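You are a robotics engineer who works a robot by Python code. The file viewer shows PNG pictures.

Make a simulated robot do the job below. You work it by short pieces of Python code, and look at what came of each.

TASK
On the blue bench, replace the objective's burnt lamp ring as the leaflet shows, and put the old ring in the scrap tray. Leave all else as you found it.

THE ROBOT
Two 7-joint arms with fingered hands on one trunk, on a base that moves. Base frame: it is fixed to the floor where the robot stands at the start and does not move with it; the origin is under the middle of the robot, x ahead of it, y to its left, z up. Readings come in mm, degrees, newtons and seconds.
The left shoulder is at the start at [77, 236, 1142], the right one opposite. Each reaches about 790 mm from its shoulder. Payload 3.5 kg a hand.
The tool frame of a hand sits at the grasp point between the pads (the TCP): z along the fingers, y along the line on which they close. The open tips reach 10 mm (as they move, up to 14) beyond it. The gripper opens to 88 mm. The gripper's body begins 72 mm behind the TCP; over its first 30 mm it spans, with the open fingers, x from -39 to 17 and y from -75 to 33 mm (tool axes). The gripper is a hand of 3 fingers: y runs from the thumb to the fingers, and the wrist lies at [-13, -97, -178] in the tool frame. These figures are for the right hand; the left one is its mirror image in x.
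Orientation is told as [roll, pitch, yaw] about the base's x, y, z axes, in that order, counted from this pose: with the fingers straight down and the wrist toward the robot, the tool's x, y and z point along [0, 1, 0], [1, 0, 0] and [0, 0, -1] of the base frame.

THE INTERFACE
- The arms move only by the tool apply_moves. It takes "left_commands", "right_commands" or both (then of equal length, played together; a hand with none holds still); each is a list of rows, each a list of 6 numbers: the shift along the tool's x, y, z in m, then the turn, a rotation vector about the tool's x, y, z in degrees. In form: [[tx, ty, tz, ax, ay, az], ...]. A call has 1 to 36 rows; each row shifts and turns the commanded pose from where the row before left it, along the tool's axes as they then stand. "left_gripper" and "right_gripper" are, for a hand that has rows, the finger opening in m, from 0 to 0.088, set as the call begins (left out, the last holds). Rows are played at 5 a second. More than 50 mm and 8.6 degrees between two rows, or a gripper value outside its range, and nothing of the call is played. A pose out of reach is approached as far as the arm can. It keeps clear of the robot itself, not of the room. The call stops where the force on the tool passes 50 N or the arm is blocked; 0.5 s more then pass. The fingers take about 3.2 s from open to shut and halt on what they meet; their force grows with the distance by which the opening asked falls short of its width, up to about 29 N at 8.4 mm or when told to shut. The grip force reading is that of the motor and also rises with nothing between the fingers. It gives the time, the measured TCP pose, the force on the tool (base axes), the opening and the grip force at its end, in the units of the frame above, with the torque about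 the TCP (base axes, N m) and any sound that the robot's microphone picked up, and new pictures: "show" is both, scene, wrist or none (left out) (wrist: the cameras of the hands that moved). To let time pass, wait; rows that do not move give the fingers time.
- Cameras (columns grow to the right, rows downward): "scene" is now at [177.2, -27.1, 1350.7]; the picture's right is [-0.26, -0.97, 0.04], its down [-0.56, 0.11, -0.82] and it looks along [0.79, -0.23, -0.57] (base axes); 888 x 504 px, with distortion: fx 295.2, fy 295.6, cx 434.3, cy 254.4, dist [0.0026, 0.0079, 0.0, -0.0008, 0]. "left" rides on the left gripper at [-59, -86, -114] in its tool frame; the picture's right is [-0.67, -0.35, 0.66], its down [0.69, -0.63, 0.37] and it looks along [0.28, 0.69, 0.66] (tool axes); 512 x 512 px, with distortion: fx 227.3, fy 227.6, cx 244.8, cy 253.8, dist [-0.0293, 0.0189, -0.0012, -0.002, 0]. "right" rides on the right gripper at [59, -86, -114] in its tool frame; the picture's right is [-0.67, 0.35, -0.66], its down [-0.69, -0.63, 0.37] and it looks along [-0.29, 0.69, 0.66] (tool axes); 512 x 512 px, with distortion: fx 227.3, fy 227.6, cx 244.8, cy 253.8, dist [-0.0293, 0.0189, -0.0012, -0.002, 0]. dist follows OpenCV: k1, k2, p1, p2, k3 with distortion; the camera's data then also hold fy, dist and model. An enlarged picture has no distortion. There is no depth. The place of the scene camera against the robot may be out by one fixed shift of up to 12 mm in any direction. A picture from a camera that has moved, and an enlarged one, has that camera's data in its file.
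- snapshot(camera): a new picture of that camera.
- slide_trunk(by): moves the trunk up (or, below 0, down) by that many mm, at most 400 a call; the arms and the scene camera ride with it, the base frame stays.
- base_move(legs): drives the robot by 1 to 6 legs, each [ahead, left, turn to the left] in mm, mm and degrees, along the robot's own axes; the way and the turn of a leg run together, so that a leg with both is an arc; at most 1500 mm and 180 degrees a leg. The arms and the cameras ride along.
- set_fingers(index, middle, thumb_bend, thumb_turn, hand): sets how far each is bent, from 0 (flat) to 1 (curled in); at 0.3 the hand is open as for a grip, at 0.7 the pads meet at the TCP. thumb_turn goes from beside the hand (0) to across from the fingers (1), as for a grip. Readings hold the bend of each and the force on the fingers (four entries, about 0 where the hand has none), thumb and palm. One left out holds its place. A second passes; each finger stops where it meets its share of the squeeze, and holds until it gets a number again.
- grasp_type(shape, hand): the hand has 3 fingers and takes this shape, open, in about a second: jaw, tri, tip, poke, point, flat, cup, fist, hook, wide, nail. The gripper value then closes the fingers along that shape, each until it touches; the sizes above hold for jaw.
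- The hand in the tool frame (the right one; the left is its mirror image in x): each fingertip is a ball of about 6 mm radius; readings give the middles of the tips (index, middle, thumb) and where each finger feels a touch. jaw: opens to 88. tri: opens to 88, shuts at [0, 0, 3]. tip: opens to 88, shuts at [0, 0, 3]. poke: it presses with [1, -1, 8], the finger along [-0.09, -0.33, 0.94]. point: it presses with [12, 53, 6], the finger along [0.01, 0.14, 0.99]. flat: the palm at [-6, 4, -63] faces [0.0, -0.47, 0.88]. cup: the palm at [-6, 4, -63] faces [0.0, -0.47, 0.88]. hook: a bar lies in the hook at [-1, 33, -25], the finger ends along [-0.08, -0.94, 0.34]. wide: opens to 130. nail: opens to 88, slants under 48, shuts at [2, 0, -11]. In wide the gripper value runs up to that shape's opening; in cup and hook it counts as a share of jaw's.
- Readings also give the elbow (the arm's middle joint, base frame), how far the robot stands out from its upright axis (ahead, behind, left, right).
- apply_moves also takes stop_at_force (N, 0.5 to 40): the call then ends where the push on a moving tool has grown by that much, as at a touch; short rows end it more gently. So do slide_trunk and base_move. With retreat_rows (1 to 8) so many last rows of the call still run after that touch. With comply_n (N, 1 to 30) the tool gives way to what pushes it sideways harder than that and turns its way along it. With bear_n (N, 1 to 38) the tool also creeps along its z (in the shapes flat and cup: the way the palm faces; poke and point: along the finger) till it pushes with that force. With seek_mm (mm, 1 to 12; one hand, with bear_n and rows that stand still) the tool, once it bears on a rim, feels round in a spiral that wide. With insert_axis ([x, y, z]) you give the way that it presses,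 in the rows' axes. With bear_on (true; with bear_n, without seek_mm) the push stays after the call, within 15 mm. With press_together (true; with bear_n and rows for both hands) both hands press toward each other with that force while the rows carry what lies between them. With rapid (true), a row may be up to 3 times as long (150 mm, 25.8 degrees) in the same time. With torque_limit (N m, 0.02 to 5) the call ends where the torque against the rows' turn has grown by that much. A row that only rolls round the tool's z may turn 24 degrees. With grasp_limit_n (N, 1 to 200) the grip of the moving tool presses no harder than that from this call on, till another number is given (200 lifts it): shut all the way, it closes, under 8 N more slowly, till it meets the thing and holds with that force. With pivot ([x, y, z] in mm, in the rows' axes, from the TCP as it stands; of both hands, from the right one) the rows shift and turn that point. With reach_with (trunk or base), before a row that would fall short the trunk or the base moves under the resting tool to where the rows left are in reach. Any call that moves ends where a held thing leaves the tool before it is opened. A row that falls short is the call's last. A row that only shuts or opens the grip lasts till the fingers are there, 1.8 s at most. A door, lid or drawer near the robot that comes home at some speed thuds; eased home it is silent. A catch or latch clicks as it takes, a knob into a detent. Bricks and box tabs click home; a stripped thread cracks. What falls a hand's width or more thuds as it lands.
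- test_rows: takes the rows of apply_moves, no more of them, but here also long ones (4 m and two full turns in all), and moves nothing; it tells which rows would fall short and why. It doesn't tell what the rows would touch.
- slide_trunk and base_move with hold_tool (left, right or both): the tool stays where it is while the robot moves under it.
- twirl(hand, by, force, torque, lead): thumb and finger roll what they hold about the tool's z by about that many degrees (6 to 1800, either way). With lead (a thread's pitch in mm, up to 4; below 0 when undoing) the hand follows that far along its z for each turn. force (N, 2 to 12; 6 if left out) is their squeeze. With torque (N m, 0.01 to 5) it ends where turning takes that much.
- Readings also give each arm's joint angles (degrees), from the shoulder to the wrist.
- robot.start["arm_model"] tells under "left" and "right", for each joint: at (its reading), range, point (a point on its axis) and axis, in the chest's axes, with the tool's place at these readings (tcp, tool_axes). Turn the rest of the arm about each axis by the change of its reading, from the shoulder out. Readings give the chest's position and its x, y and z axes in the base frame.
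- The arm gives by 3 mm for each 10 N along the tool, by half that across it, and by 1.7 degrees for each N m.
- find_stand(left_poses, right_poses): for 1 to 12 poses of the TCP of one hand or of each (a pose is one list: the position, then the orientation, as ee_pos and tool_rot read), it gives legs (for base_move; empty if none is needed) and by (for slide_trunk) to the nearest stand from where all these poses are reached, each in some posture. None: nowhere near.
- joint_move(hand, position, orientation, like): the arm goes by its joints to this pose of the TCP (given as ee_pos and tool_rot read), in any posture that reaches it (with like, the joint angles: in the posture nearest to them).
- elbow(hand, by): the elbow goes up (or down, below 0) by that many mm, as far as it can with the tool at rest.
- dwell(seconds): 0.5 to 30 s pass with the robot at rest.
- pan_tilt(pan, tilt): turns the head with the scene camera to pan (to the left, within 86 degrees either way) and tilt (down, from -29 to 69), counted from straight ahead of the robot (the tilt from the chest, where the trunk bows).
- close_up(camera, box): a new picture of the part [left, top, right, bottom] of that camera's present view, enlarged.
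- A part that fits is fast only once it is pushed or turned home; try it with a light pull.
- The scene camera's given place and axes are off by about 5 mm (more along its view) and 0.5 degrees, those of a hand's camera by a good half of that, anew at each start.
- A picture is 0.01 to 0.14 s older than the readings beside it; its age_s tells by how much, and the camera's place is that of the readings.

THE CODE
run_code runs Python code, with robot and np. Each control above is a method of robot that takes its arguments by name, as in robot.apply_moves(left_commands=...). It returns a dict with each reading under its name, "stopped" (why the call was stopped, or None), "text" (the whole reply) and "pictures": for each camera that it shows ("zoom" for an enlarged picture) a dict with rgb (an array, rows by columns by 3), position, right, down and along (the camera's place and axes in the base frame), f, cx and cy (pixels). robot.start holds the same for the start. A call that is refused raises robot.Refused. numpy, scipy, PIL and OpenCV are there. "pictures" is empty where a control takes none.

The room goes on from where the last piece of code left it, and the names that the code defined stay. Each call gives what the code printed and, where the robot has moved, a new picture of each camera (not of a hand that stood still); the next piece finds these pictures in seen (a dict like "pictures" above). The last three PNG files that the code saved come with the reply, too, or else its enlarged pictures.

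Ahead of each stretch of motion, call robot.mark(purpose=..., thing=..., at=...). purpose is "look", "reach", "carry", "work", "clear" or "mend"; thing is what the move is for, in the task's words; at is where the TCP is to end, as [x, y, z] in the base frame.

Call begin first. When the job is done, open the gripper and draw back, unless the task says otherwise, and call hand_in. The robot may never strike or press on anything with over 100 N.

Request:
begin()

```text
The code runs in /workdir/runs/start0.
clock: 0.0
left_ee_pos: [400.0, 218.7, 1068.1]
left_tool_rot: [0.0, 0.1, 0.1]
left_force: [-0.1, 0.5, 0.3]
left_wrist_torque: [-0.01, 0.02, 0.02]
left_gripper_width: 87.9
left_grasp_force: 0.0
left_shape: jaw
left_bend: [0.3, 0.3, 0.3, 0.97]
left_finger forces: [0.1, 0.0, 0.1, 0.1, 0.0, 0.1]
left_fingertips: [[-4.5, 49.3, 1.6], [8.8, 50.3, 3.3], [-0.3, -50.4, 0.7]]
left_joint angles: [75.0, 85.2, -36.8, 141.8, 113.4, -110.0, 110.7]
left_elbow: [218.8, 496.2, 1191.3]
right_ee_pos: [522.8, -204.3, 1074.9]
right_tool_rot: [0.0, 0.1, 0.1]
right_force: [-0.4, -0.6, 0.0]
right_wrist_torque: [0.02, 0.01, 0.01]
right_gripper_width: 87.5
right_grasp_force: 0.0
right_shape: jaw
right_bend: [0.3, 0.3, 0.3, 0.97]
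right_finger forces: [0.1, 0.1, 0.0, 0.0, 0.0, 0.1]
right_fingertips: [[5.0, 48.9, 2.4], [-9.0, 50.1, 2.4], [0.3, -50.5, 0.1]]
right_joint angles: [103.7, 77.2, -75.9, 116.3, 101.3, -87.9, 92.3]
right_elbow: [263.6, -456.4, 1242.4]
trunk travel left (down, up): [-214.0, 241.0]
robot x, y, heading: [-1.8, -1.9, -0.3]
stands out: [586.0, 230.0, 562.0, 522.0]
chest position: [19.8, 0.1, 1136.6]
chest axes: [[0.9877, 0.0, -0.1562], [0.0, 1.0, -0.0001], [0.1562, 0.0001, 0.9877]]
head pan, tilt: [-15.0, 26.1]
at 0 s; pictures: scene, right, left
```

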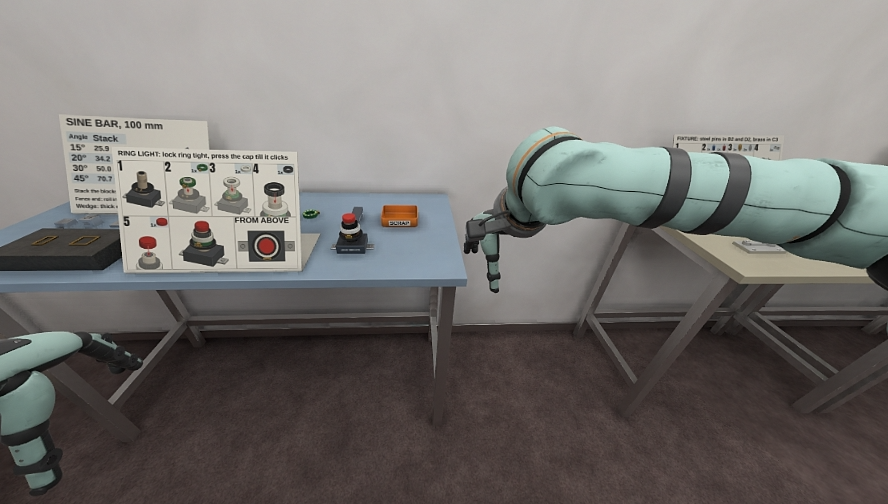

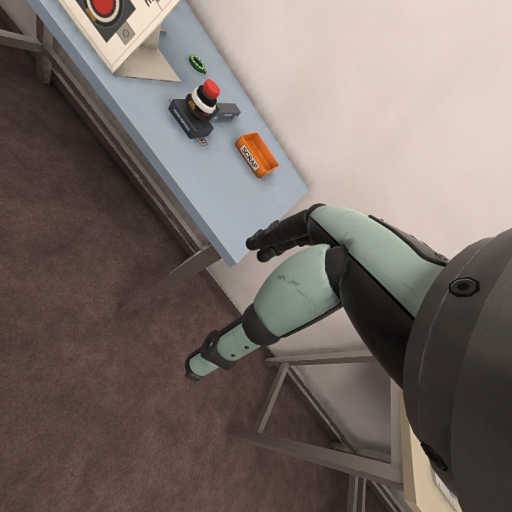

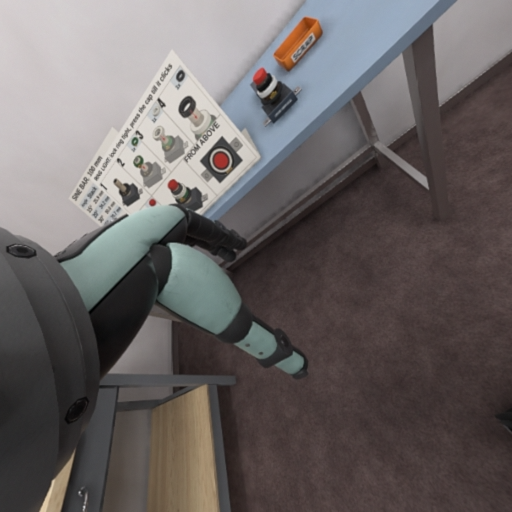

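```python
from PIL import Image
def save(p,name,scale=1):
    im=Image.fromarray(np.asarray(p['rgb']).astype(np.uint8))
    if scale!=1: im=im.resize((int(im.width*scale),int(im.height*scale)),Image.LANCZOS)
    im.save(name)
r=robot.close_up(camera='scene',box=[105,140,310,280]); 
print(r['text']); z1=r['pictures']['zoom']; save(z1,'a.png')
print({k:(v if k!='rgb' else v.shape) for k,v in z1.items()})
r=robot.close_up(camera='scene',box=[290,180,430,270]); z2=r['pictures']['zoom']; save(z2,'b.png')
r=robot.close_up(camera='right',box=[150,40,300,190]); z3=r['pictures']['zoom']; save(z3,'c.png')
print(robot.start.keys())
print(robot.start['arm_model'])
```

```text
3.62 times; it has an f, cx and cy of its own
{'position': array([ 177.2,  -27.1, 1350.7]), 'right': array([-0.2551, -0.9661,  0.0405]), 'down': array([-0.5601,  0.1135, -0.8206]), 'along': array([ 0.7882, -0.232 , -0.5701]), 'f': 1068.0, 'cx': 1253.7, 'cy': 412.3, 'age_s': 0.034, 'rgb': (505, 888, 3)}
dict_keys(['stopped', 'text', 'clock', 'left_ee_pos', 'left_tool_rot', 'left_force', 'left_wrist_torque', 'left_gripper_width', 'left_grasp_force', 'left_shape', 'left_bend', 'left_finger forces', 'left_fingertips', 'left_joint angles', 'left_elbow', 'right_ee_pos', 'right_tool_rot', 'right_force', 'right_wrist_torque', 'right_gripper_width', 'right_grasp_force', 'right_shape', 'right_bend', 'right_finger forces', 'right_fingertips', 'right_joint angles', 'right_elbow', 'trunk travel left (down, up)', 'robot x, y, heading', 'stands out', 'chest position', 'chest axes', 'head pan, tilt', 'pictures', 'arm_model'])
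{'left': {'at': [74.98, 85.18, -36.81, 141.84, 113.38, -109.96, 110.67], 'range': [[-66.0, 170.0], [-23.0, 147.0], [-147.0, 147.0], [2.0, 144.0], [-164.0, 164.0], [-164.0, 164.0], [-172.0, 172.0]], 'point': [[36.5, 172.9, 0.8], [55.7, 235.9, 15.0], [88.3, 318.5, 31.5], [185.9, 499.7, 85.4], [225.2, 418.5, 118.1], [259.1, 230.6, 154.7], [298.7, 230.7, 116.6]], 'axis': [[0.0009, -0.9553, -0.2956], [0.2564, -0.2855, 0.9234], [-0.3614, -0.9144, -0.1824], [0.5641, -0.0587, -0.8236], [-0.1746, 0.9665, -0.1884], [-0.9226, 0.3048, -0.2364], [-0.7202, -0.0008, 0.6938]], 'slides': [False, False, False, False, False, False, False], 'tcp': [382.8, 218.1, -5.6], 'tool_axes': [[-0.001, 1.0, 0.0001], [0.9875, 0.0009, 0.1576], [0.1576, 0.0003, -0.9875]]}, 'right': {'at': [103.68, 77.23, -75.91, 116.26, 101.26, -87.85, 92.26], 'range': [[-66.0, 170.0], [-23.0, 147.0], [-147.0, 147.0], [2.0, 144.0], [-164.0, 164.0], [-164.0, 164.0], [-172.0, 172.0]], 'point': [[36.5, -173.2, 0.8], [55.7, -233.3, 24.4], [99.5, -304.9, 57.8], [223.4, -454.9, 143.8], [288.3, -387.3, 164.4], [378.8, -216.1, 180.5], [418.4, -216.0, 142.4]], 'axis': [[-0.0009, -0.9554, 0.2954], [0.2392, -0.287, -0.9276], [0.4842, -0.7928, 0.3702], [-0.4369, 0.1475, 0.8874], [0.4657, 0.8811, 0.0828], [0.9604, 0.0341, 0.2766], [0.7205, 0.0001, -0.6935]], 'slides': [False, False, False, False, False, False, False], 'tcp': [502.6, -203.3, 20.3], 'tool_axes': [[0.0, 1.0, 0.0002], [0.9874, 0.0, 0.1581], [0.1581, 0.0002, -0.9874]]}}
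at 0 s; pictures: a.png, b.png, c.png
```

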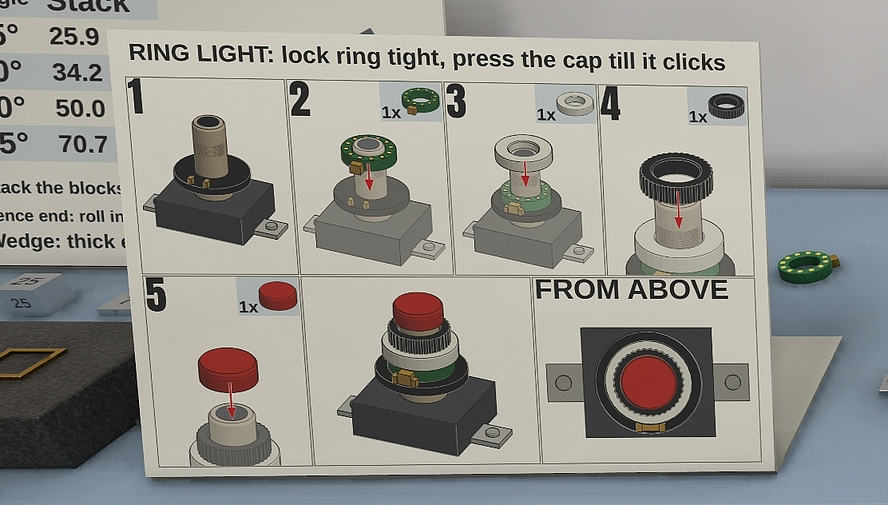

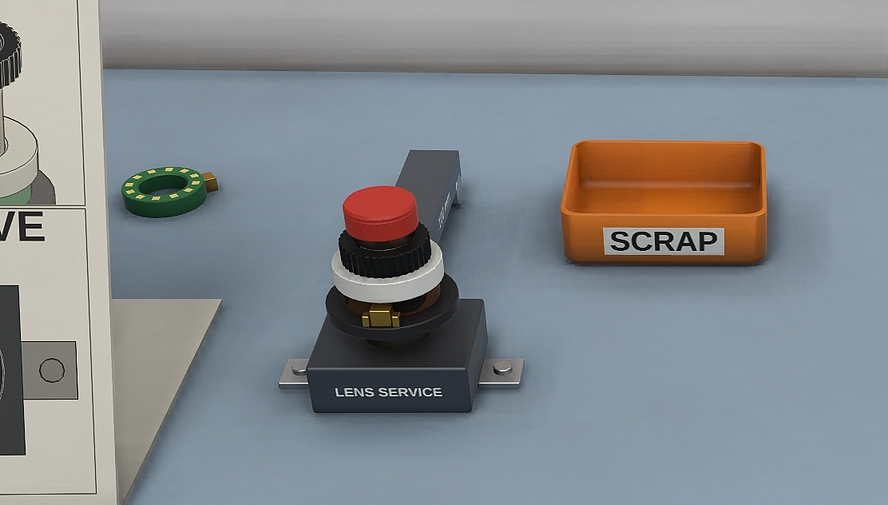

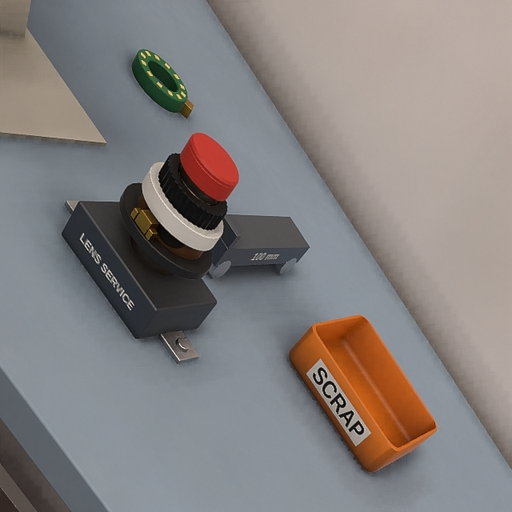

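```python
r=robot.close_up(camera='scene',box=[115,157,215,217]); save(r['pictures']['zoom'],'a.png',1.5)
r=robot.close_up(camera='scene',box=[200,157,300,217]); save(r['pictures']['zoom'],'b.png',1.5)
r=robot.close_up(camera='scene',box=[170,212,300,274]); save(r['pictures']['zoom'],'c.png',1.5)
```

```text
at 0 s; pictures: a.png, b.png, c.png
```

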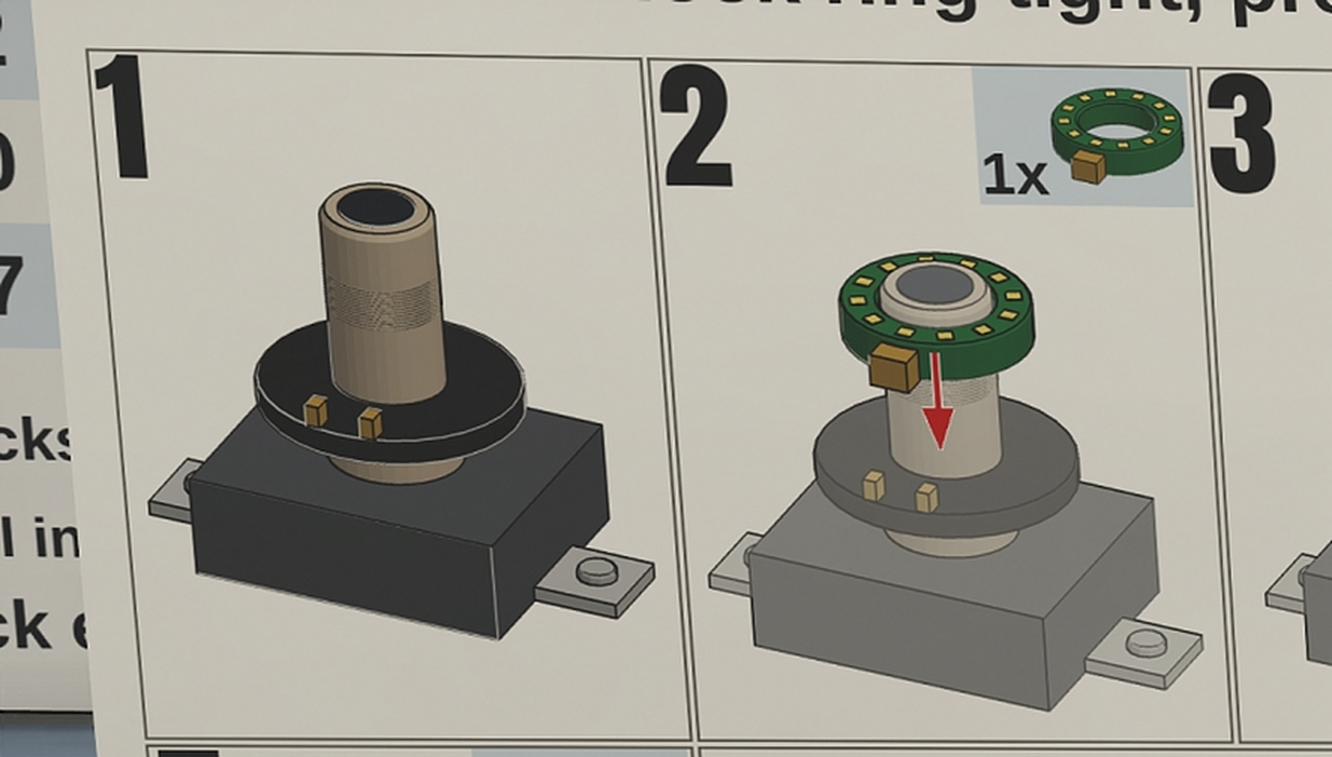

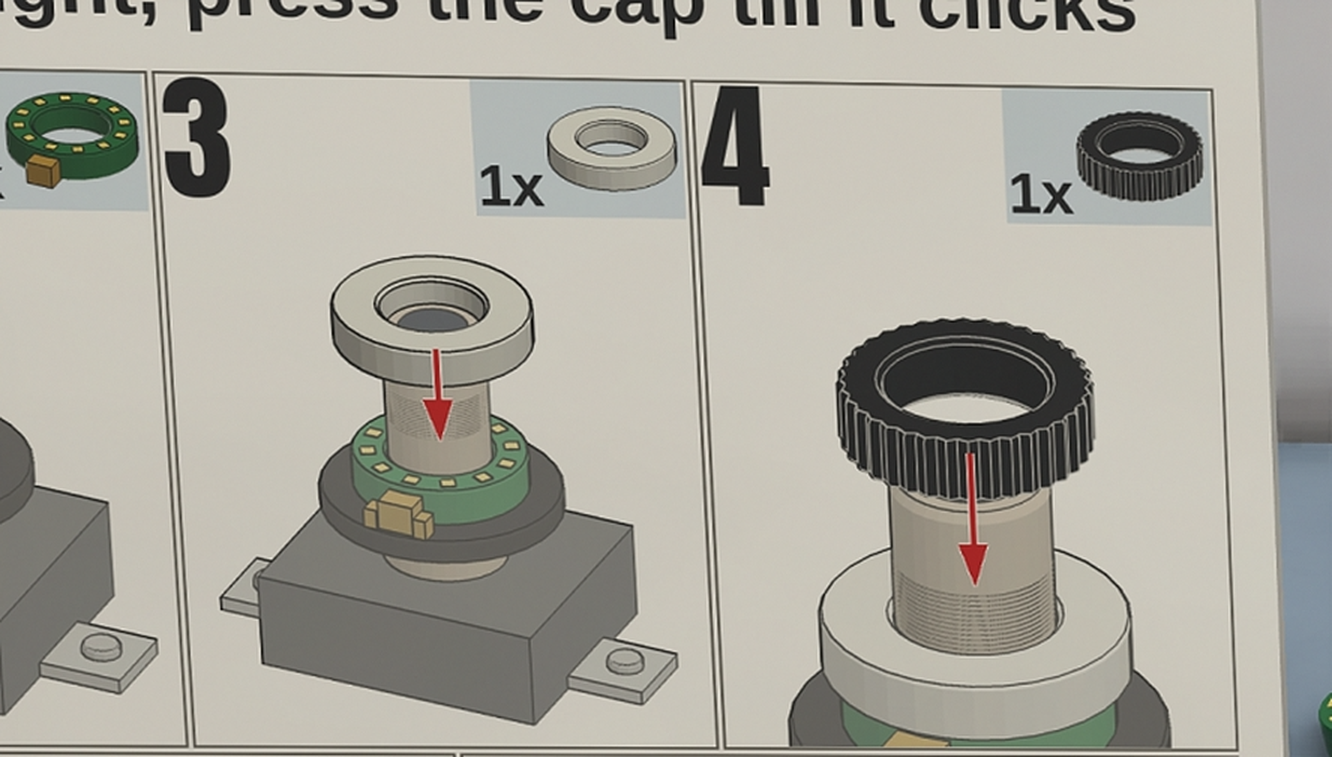

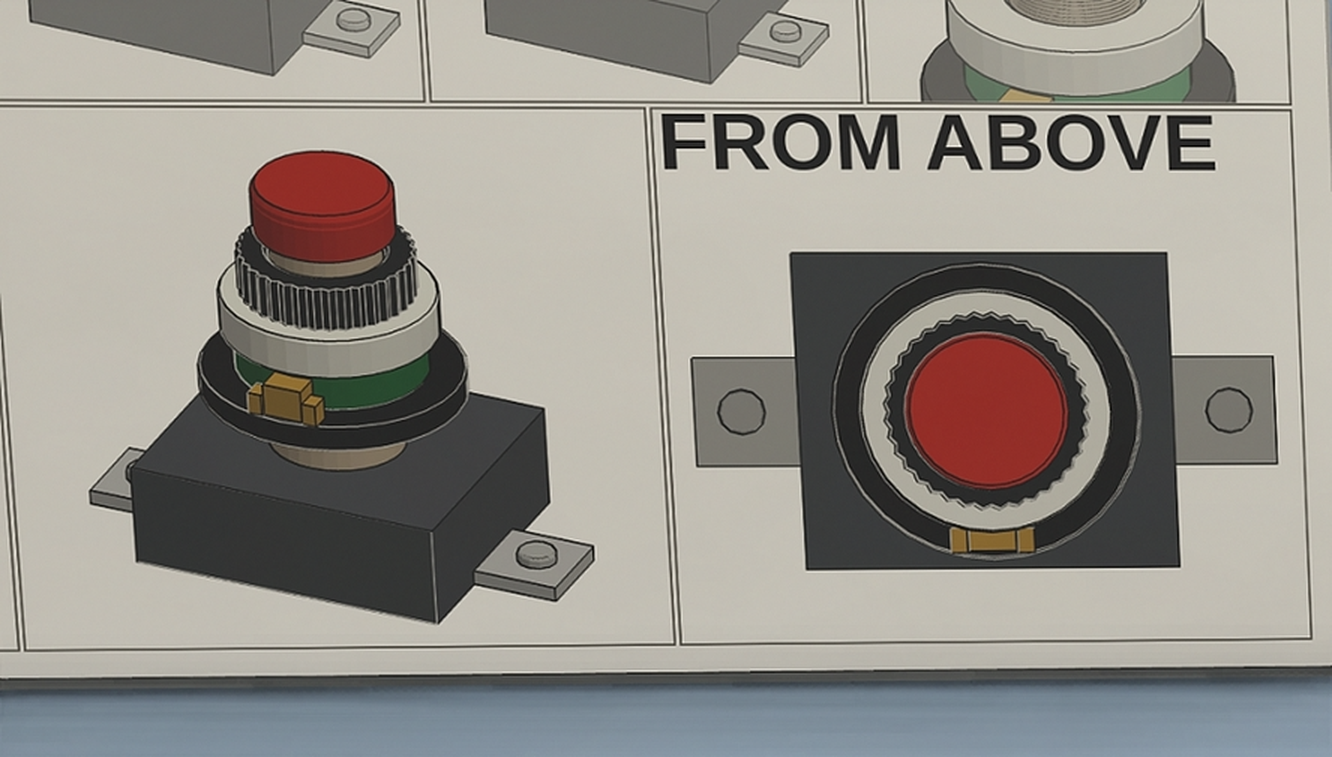

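```python
import cv2, pickle
from scipy.spatial.transform import Rotation as Rot
from scipy.optimize import least_squares
np.set_printoptions(precision=2,suppress=True,linewidth=160)
def ray(p,u,v):
    if 'dist' in p and p['dist'] is not None:
        K=np.array([[p['f'],0,p['cx']],[0,p.get('fy',p['f']),p['cy']],[0,0,1.]])
        x,y=cv2.undistortPoints(np.array([[[u,v]]],float),K,np.array(p['dist'],float))[0,0]
    else:
        x=(u-p['cx'])/p['f']; y=(v-p['cy'])/p['f']
    d=np.array(p['right'])*x+np.array(p['down'])*y+np.array(p['along'])
    return np.array(p['position'],float),d/np.linalg.norm(d)
def proj(p,P):
    P=np.atleast_2d(np.array(P,float))-np.array(p['position'])
    M=np.linalg.inv(np.array([p['right'],p['down'],p['along']]).T)
    c=P@M.T
    x=c[:,0]/c[:,2]; y=c[:,1]/c[:,2]
    if 'dist' in p and p['dist'] is not None:
        k1,k2,p1,p2,k3=p['dist']; r2=x*x+y*y; s=1+k1*r2+k2*r2**2+k3*r2**3
        x,y=x*s+2*p1*x*y+p2*(r2+2*x*x), y*s+p1*(r2+2*y*y)+2*p2*x*y
    return np.c_[p['cx']+p['f']*x,p['cy']+p.get('fy',p['f'])*y]
def onz(p,u,v,z):
    o,d=ray(p,u,v); return o+d*(z-o[2])/d[2]
def tri(obs):
    A=np.zeros((3,3));b=np.zeros(3);R=[]
    for p,u,v in obs:
        o,d=ray(p,u,v);M=np.eye(3)-np.outer(d,d);A+=M;b+=M@o;R.append((o,M))
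    X=np.linalg.solve(A,b)
    return X,[round(float(np.linalg.norm(M@(X-o))),1) for o,M in R]
def zoom(cam,box):
    return robot.close_up(camera=cam,box=[int(round(b)) for b in box])['pictures']['zoom']
s0=zoom('scene',[290,190,430,270]); r0=zoom('right',[155,45,290,180]); l0=zoom('left',[225,10,345,130])
save(s0,'a.png',1.5);save(r0,'b.png',2);save(l0,'c.png',2)
print(robot.start['pictures']['right'].keys())
```

```text
dict_keys(['position', 'right', 'down', 'along', 'f', 'cx', 'cy', 'fy', 'dist', 'model', 'age_s', 'rgb'])
at 0 s; pictures: a.png, b.png, c.png
```

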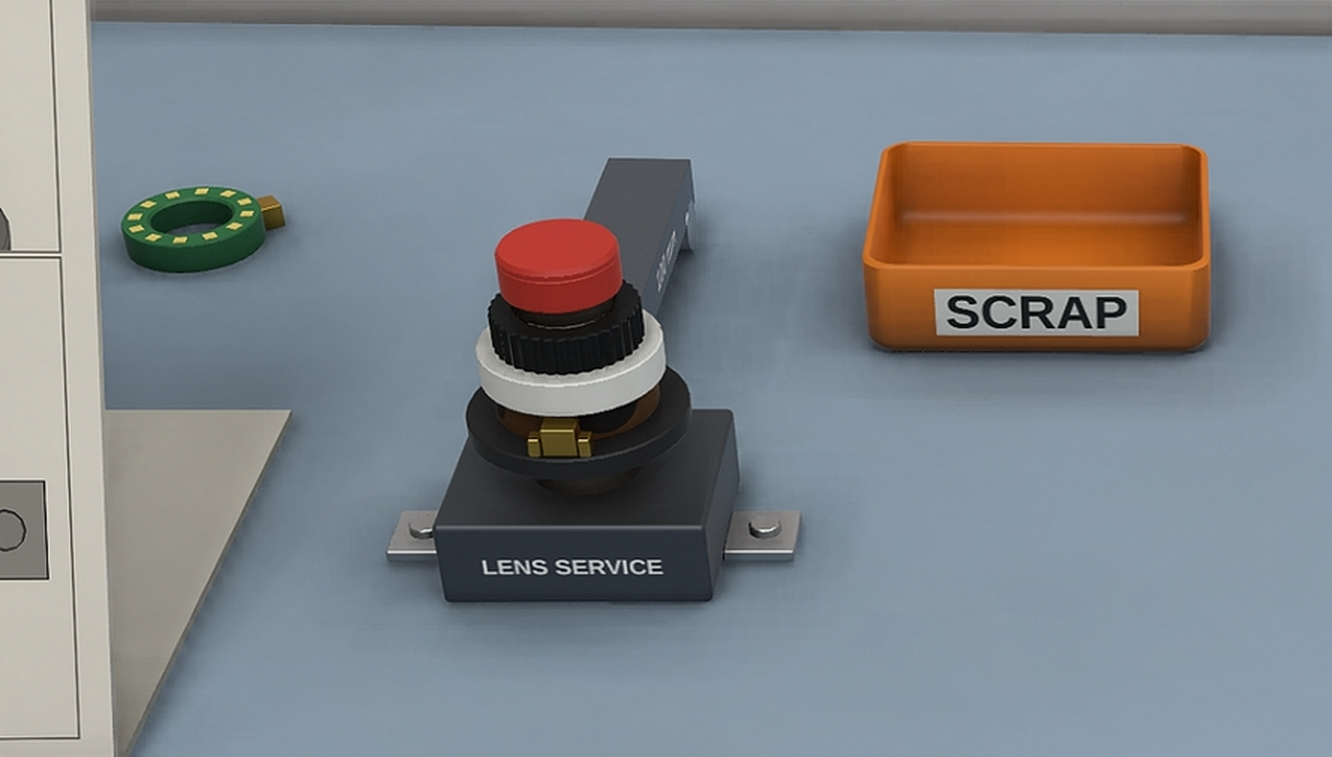

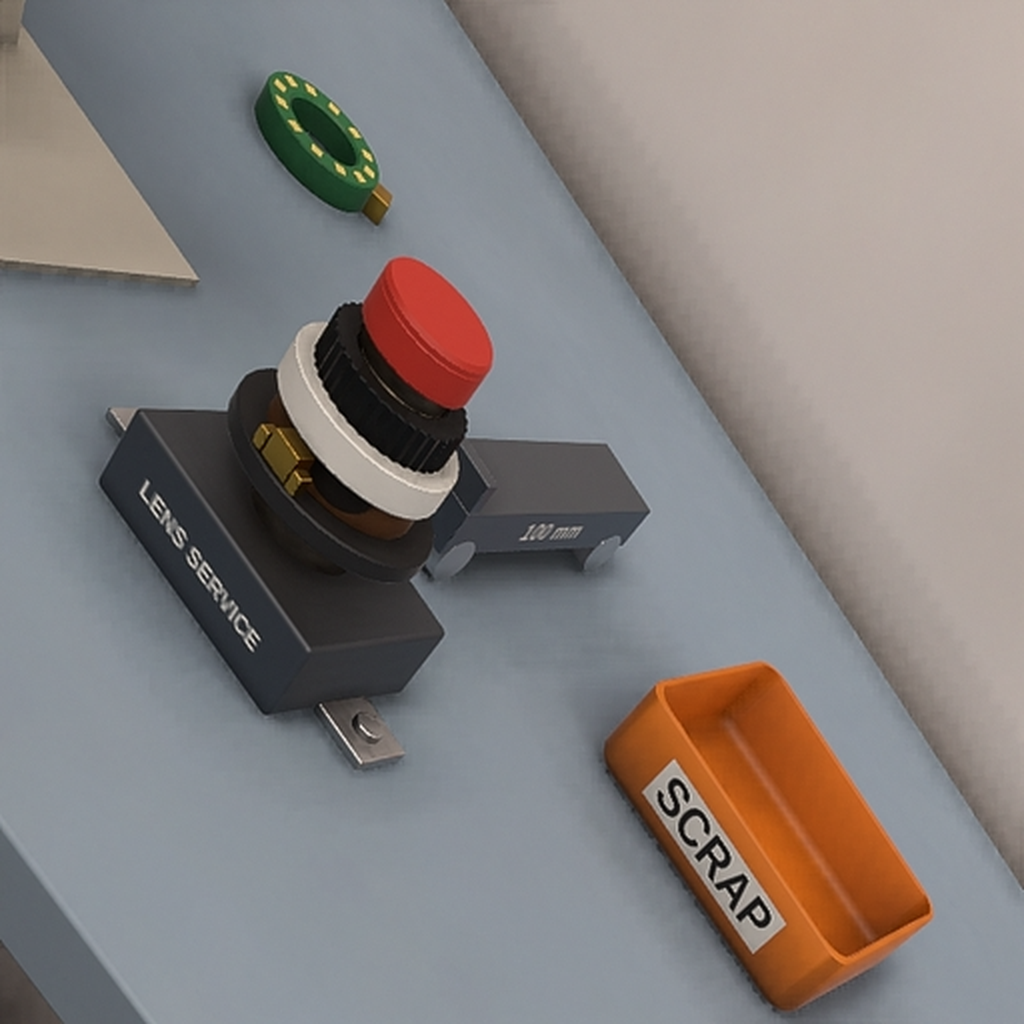

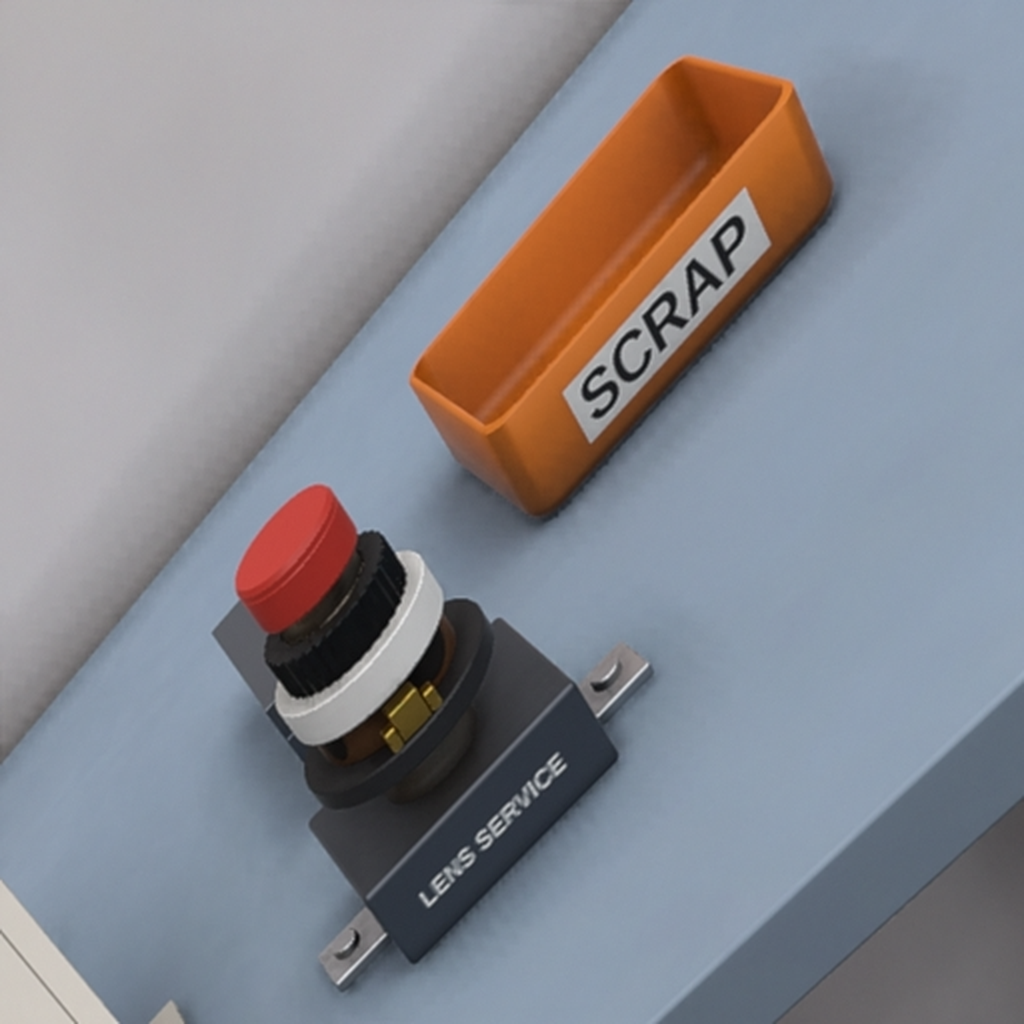

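```python
def U(u,v,s): return ((u+.5)/s-.5,(v+.5)/s-.5)
def T3(s=None,r=None,l=None):
    o=[]
    if s: o.append((s0,*U(*s,1.5)))
    if r: o.append((r0,*U(*r,2)))
    if l: o.append((l0,*U(*l,2)))
    return tri(o)
pts={'captop':((557,246),(439,313),(283,540)),
'boltR':((765,523),(368,725),(605,673)),
'baseFR_top':((706,527),(308,651),(574,684)),
'baseFL_top':((435,527),(140,410),(365,897)),
'baseFR_bot':((711,600),(266,713),(619,757)),
'baseFL_bot':((446,600),(100,482),(413,963)),
'baseBR_top':((733,410),(444,632),(498,619)),
'ring':((192,213),(326,127),None),
'labelTL':((934,289),(675,760),(563,392)),
'labelBR':((1139,335),(754,951),(771,245)),
'trayFL':((866,266),(657,685),(487,430)),
'trayFR':((1207,266),(843,962),(790,83)),
'trayBR':((1205,146),(932,910),(684,57)),
'trayBL':((890,143),(765,662),(411,378)),
'leaffoot':((292,410),(198,281),None),
'sineBR':((691,160),(648,511),None),
'sineBL':((609,159),(608,445),(212,632)),
'tab':((558,442),(278,457),(410,716)),
}
for k,v in pts.items(): print(k,*T3(*v))
S=robot.start['pictures']['scene']
for n,(u,v) in {'benchFR':(467,279),'benchBR':(449,193),'benchFL':(0,285),'leafBR':(302,270),'leafBL':(124,272)}.items(): print(n,onz(S,u,v,850))
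```

```text
captop [940.11  -0.88 966.28] [3.2, 4.1, 1.1]
boltR [931.26 -51.24 870.61] [4.2, 4.8, 0.7]
baseFR_top [900.86 -32.64 891.03] [4.3, 4.7, 0.5]
baseFL_top [916.25  43.16 891.47] [5.0, 4.9, 0.8]
baseFR_bot [901.34 -32.46 865.19] [5.0, 5.4, 0.7]
baseFL_bot [917.11  43.69 865.02] [5.3, 5.2, 1.0]
baseBR_top [966.91 -45.6  891.26] [4.1, 4.8, 0.7]
ring [1172.61  133.04  875.08] [4.8, 4.8]
labelTL [1034.27 -118.49  891.45] [3.8, 4.6, 0.8]
labelBR [1020.44 -185.75  874.36] [4.2, 5.2, 1.2]
trayFL [1041.36  -96.45  899.88] [4.8, 5.1, 0.5]
trayFR [1019.47 -209.09  899.96] [4.6, 4.3, 0.9]
trayBR [1104.99 -226.2   901.06] [2.9, 4.6, 2.3]
trayBL [1129.71 -114.35  899.78] [2.2, 4.0, 2.0]
leaffoot [1043.4    95.2   863.03] [4.7, 4.7]
sineBR [1131.19  -44.8   899.89] [3.8, 3.8]
sineBL [1149.33  -16.2   894.31] [4.1, 5.3, 1.3]
tab [912.1    5.21 917.86] [4.0, 4.2, 0.7]
benchFR [ 740.62 -287.44  850.  ]
benchBR [1300.16 -409.53  850.  ]
benchFL [949.06 781.61 850.  ]
leafBR [869.27 136.34 850.  ]
leafBL [950.41 561.15 850.  ]
at 0 s; pictures: none, as the robot has not moved
```

```python
L=robot.start['pictures']['left'];Rr=robot.start['pictures']['right']
print('leaf top R',tri([(S,296,152.5),(L,172,50)]))
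print('leaf bot R',tri([(S,301,270),(L,260,156),(Rr,112,72)]))
print('leaf top L', ray(S,112,149))
for n,(u,v) in {'benchFR':(467,279),'benchBR':(449,193),'benchFL':(0,285),'sinecardBL':(69,213)}.items(): print(n,onz(S,u,v,866))
print('leg',onz(S,440,424,0),onz(S,622,414,0), 'table2',onz(S,735,279,800))
poses=[[940,0,935,0,0,y] for y in (-50,0,50,100)]+[[1172,133,868,0,0,45],[1172,133,990,0,0,45],[1075,-160,880,0,0,30],[860,-150,868,0,0,40]]
try:
    r=robot.find_stand(right_poses=poses); print(r['text'])
except Exception as e: print(e)
z=zoom('scene',[0,90,330,300]); save(z,'a.png',1.5)
```

```text
leaf top R (array([ 980.21,  103.63, 1125.53]), [1.4, 1.4])
leaf bot R (array([848.53, 129.72, 871.76]), [6.1, 2.0, 4.8])
leaf top L (array([ 177.2,  -27.1, 1350.7]), array([ 0.83,  0.51, -0.22]))
benchFR [ 722.61 -279.12  866.  ]
benchBR [1264.27 -397.31  866.  ]
benchFL [924.39 755.77 866.  ]
sinecardBL [1299.4   852.87  866.  ]
leg [ 778.12 -268.65    0.  ] [  623.39 -1100.31     0.  ] table2 [  624.12 -1132.81   800.  ]
legs: [[525.0, 225.0, 0.0]]
by: -100.0
at 0 s; pictures: scene, a.png
```

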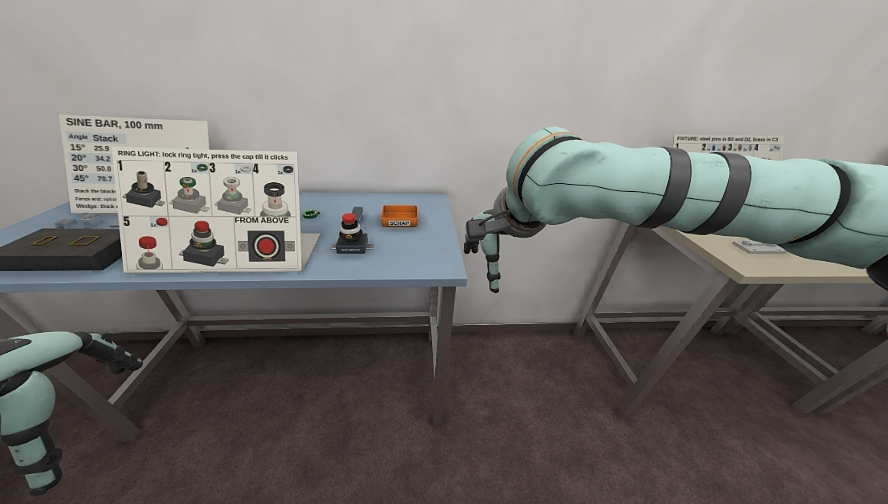

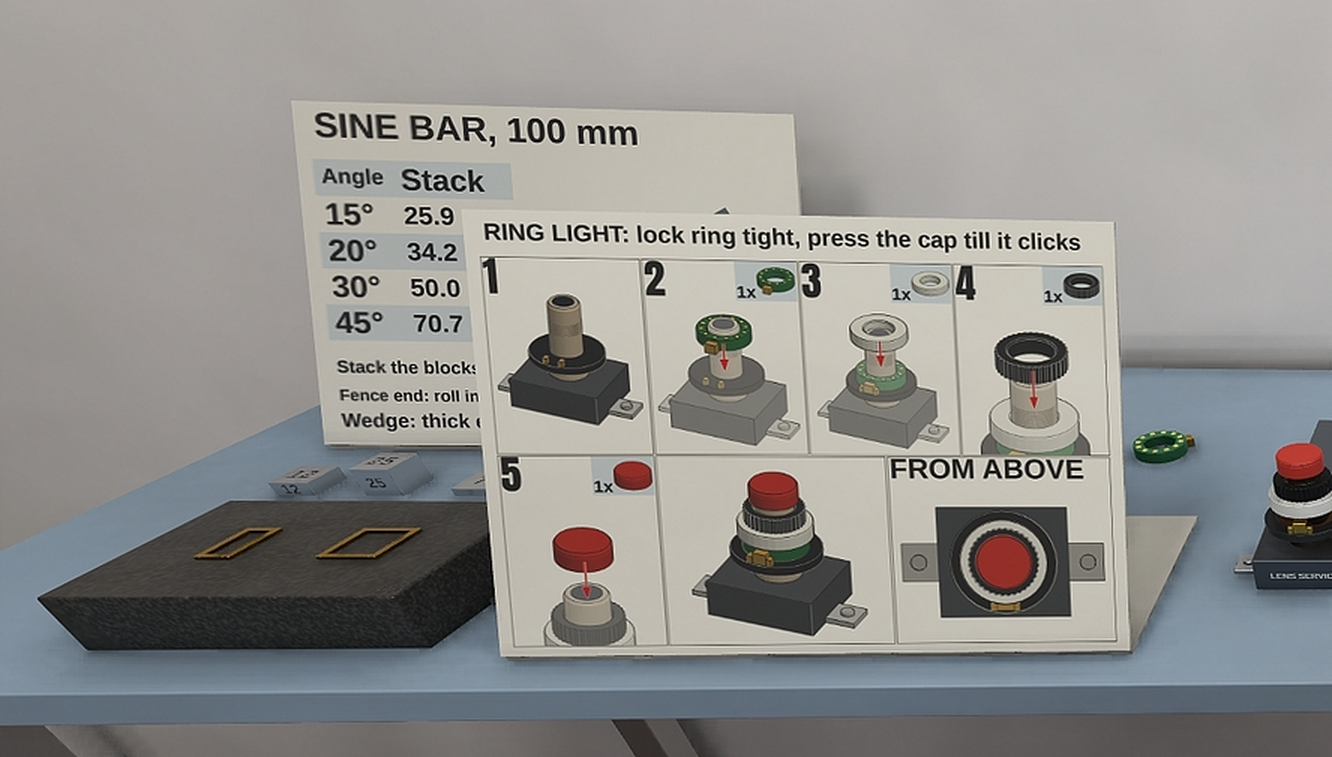

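```python
R0=np.array([[0,1,0],[1,0,0],[0,0,-1.]]).T
def Rof(rpy): return Rot.from_euler('xyz',rpy,degrees=True).as_matrix()@R0
def Rz(a): return Rot.from_euler('z',a,degrees=True).as_matrix()
def rows_from(poses):
    rows=[]
    for (p0,Ra),(p1,Rb) in zip(poses[:-1],poses[1:]):
        rows.append([float(x) for x in np.r_[Ra.T@(np.array(p1)-np.array(p0))/1000, Rot.from_matrix(Ra.T@Rb).as_rotvec(degrees=True)]])
    return rows
BA=-11.5
def B2W(u,v,z): return Rz(BA)@np.array([u,v,z],float)
def W2B(p): return Rz(-BA)@np.array(p,float)
st=robot.start
def test_stand(c,h,wps,dz=0):
    poses=[(np.array(st['right_ee_pos']),Rof(st['right_tool_rot']))]
    for u,v,z,psi in wps:
        p=Rz(-h)@np.array([u-c[0],v-c[1],z-dz]); poses.append((p,Rof([0,0,psi-h])))
    return robot.test_rows(right_commands=rows_from(poses))
# tab angle
zt=875
c=onz(s0,*U(192,213,1.5),zt+5); t=onz(s0,*U(269,202,1.5),zt+5); d=W2B(t-c); print(d,np.degrees(np.arctan2(d[1],d[0])))
c=onz(r0,*U(326,127,2),zt-3); t=onz(r0,*U(382,195,2),zt-3); d=W2B(t-c); print(d,np.degrees(np.arctan2(d[1],d[0])))
wps=[(921,187,1000,60),(921,187,940,60),(921,187,940,30),(921,187,940,0),(921,187,915,0),(921,187,940,60),(921,187,940,100),(921,187,940,120),(921,187,940,140),(921,187,990,100),(850,50,990,60),(850,50,868,60),(1085,55,980,60),(1085,55,875,60),(1122,365,950,60),(1122,365,868,60),(1122,365,868,90),(1122,365,868,105)]
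for c,h in [((485,126),30),((460,126),30),((500,160),35)]:
    r=test_stand(c,h,wps); print(c,h,r['text'])
```

```text
[  9.27 -24.46   0.  ] -69.24208587542202
[  7.61 -27.52   0.  ] -74.54552097121375
(485, 126) 30 right hand would fall short: row 11, 12, 13 (row 11: joint 4 at its end (1 is at the shoulder); short by 90.0 mm and 23.0 degrees; another posture of the arm reaches the last pose; with reach_with the robot looks for a place from which the rows are in reach)
right fingertips at the last pose, as now bent (base frame): [[678.0, -62.0, 868.0], [692.0, -65.0, 867.0], [657.0, -159.0, 869.0]]
(460, 126) 30 right hand would fall short: row 11, 12, 15, 16, 17, 18 (row 11: joint 4 at its end (1 is at the shoulder); short by 48.0 mm and 12.0 degrees; the last pose is in reach with the trunk moved by -150.0 mm; with reach_with the robot looks for a place from which the rows are in reach)
right fingertips at the last pose, as now bent (base frame): [[700.0, -75.0, 868.0], [713.0, -77.0, 867.0], [679.0, -171.0, 869.0]]
(500, 160) 35 right hand would fall short: row 1, 2, 3, 4, 5, 6, 7, 11, 12, 13, 15, 16, 17, 18 (row 1: joint 4 at its end (1 is at the shoulder); short by 41.0 mm and 6.0 degrees; another posture of the arm reaches the last pose; with reach_with the robot looks for a place from which the rows are in reach)
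right fingertips at the last pose, as now bent (base frame): [[638.0, -140.0, 868.0], [652.0, -144.0, 867.0], [609.0, -235.0, 869.0]]
at 0 s; pictures: scene
```

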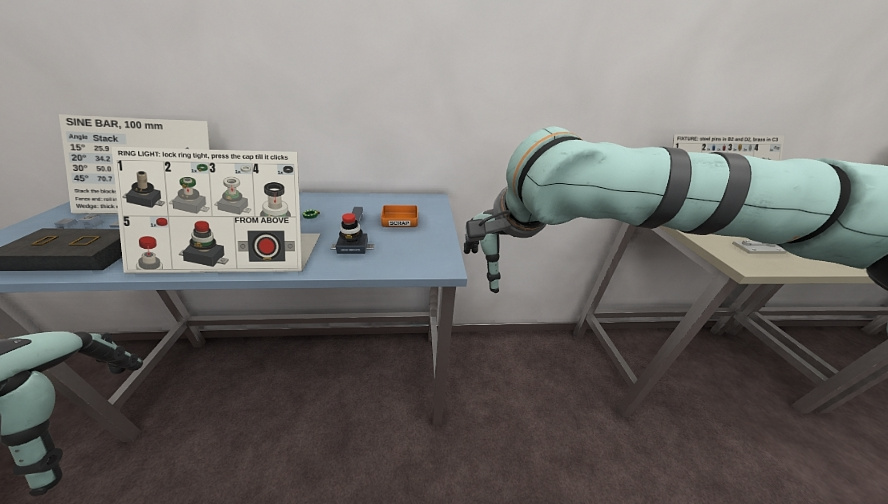

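```python
import time
wps=[(921,187,1000,60),(921,187,940,60),(921,187,940,30),(921,187,980,0),(921,187,915,0),(921,187,940,60),(921,187,940,140),(921,187,990,100),
 (970,75,868,60),(970,0,868,60),(970,-70,868,60),(900,60,868,90),(1085,55,980,60),(1085,55,875,60),(1122,365,950,60),(1122,365,868,60),(1122,365,868,90),(1122,365,868,108)]
for c,h in [((485,126),30),((485,150),25),((480,180),25),((490,200),20),((470,150),30),((460,180),30),((450,200),30)]:
    t=time.time(); r=test_stand(c,h,wps); print(c,h,r['text'].split('\n')[0],round(time.time()-t,1))
```

```text
(485, 126) 30 every row is in reach 3.4
(485, 150) 25 right hand would fall short: row 18 (row 18: the arm is stretched; short by 2.0 mm and 6.0 degrees; the last pose is in reach with the trunk moved by -100.0 mm; with reach_with the robot looks for a place from which the rows are in reach) 3.6
(480, 180) 25 every row is in reach 0.4
(490, 200) 20 every row is in reach 3.8
(470, 150) 30 every row is in reach 3.4
(460, 180) 30 every row is in reach 1.6
(450, 200) 30 every row is in reach 0.5
at 0 s; pictures: scene
```

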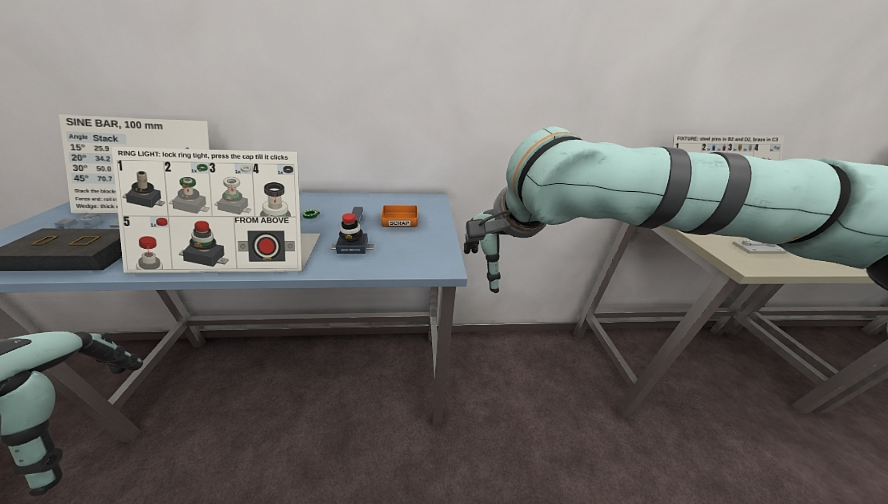

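```python
tgt=B2W(478,130,0)[:2]; x,y,h=st['robot x, y, heading']
th=np.radians(18.5-h); d=(Rz(-h)@np.r_[tgt-[x,y],0])[:2]
V=np.array([[np.sin(th)/th,-(1-np.cos(th))/th],[(1-np.cos(th))/th,np.sin(th)/th]])
a,l=np.linalg.solve(V,d); print(a,l,np.degrees(th))
end=np.r_[tgt,0]+Rz(18.5)@np.array(st['right_ee_pos'])
robot.mark(purpose='reach',thing="objective's cap",at=[float(x) for x in end])
r=robot.base_move(legs=[[float(a),float(l),float(np.degrees(th))]]); st=r; print(r['text'])
```

```text
497.48242179798876 -45.10322749685317 18.8
clock: 3.2
left_ee_pos: [797.2, 370.5, 1069.8]
left_tool_rot: [0.1, 0.0, 18.8]
left_force: [-0.3, -0.4, -0.6]
left_wrist_torque: [0.0, 0.01, 0.0]
left_gripper_width: 87.9
left_grasp_force: 0.1
left_shape: jaw
left_bend: [0.3, 0.3, 0.3, 0.97]
left_finger forces: [0.1, 0.0, 0.0, 0.1, 0.0, 0.0]
left_fingertips: [[-4.5, 49.3, 1.6], [8.8, 50.3, 3.3], [-0.3, -50.4, 0.7]]
left_joint angles: [75.2, 85.2, -36.8, 142.0, 113.6, -110.0, 110.8]
left_elbow: [533.2, 581.6, 1191.9]
right_ee_pos: [1048.1, 10.7, 1077.4]
right_tool_rot: [0.1, -0.1, 18.7]
right_force: [-0.1, -0.1, 0.3]
right_wrist_torque: [-0.02, 0.03, 0.01]
right_gripper_width: 87.6
right_grasp_force: 0.1
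right_shape: jaw
right_bend: [0.3, 0.3, 0.3, 0.97]
right_finger forces: [0.0, 0.0, 0.0, 0.0, 0.0, 0.0]
right_fingertips: [[5.0, 48.9, 2.4], [-9.0, 50.1, 2.4], [0.3, -50.5, 0.1]]
right_joint angles: [103.7, 77.3, -75.9, 116.4, 101.4, -87.9, 92.4]
right_elbow: [886.3, -308.5, 1240.8]
trunk travel left (down, up): [-214.0, 241.0]
robot x, y, heading: [487.8, 36.2, 18.7]
stands out: [583.0, 257.0, 562.0, 523.0]
chest position: [508.3, 42.7, 1137.1]
chest axes: [[0.9359, 0.3167, -0.1539], [-0.3206, 0.9472, 0.0], [0.1458, 0.0493, 0.9881]]
head pan, tilt: [-15.0, 26.1]
at 3 s; pictures: scene, right, left
```

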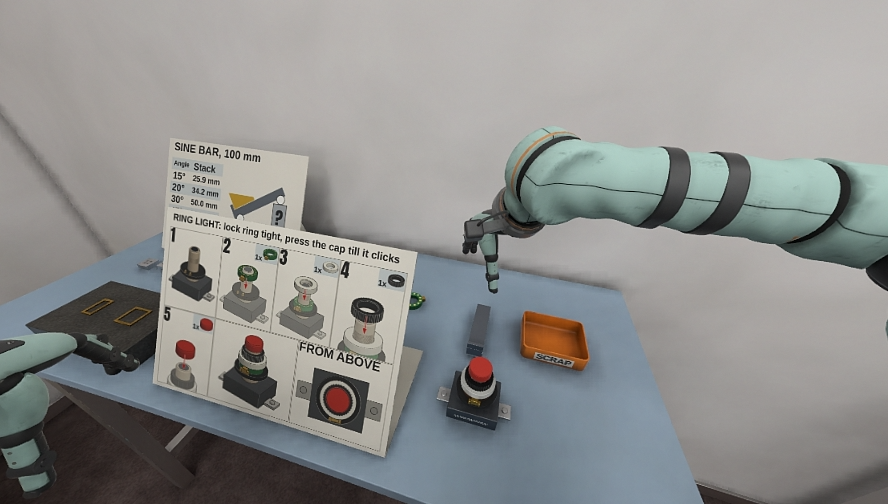

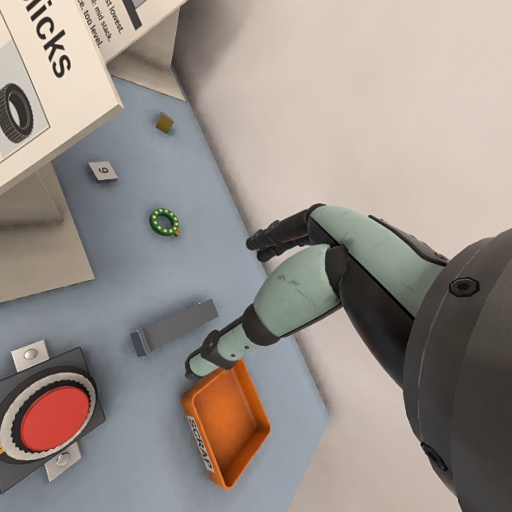

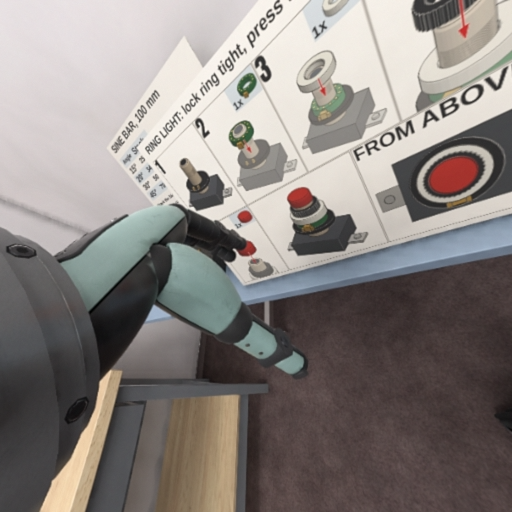

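```python
st1=st; seen1=dict(seen)
s1=zoom('scene',[400,345,560,435]); r1=zoom('right',[0,335,155,490]); r1b=zoom('right',[125,182,205,262])
save(s1,'a.png',2);save(r1,'b.png',2);save(r1b,'c.png',2)
```

```text
at 3 s; pictures: a.png, b.png, c.png
```

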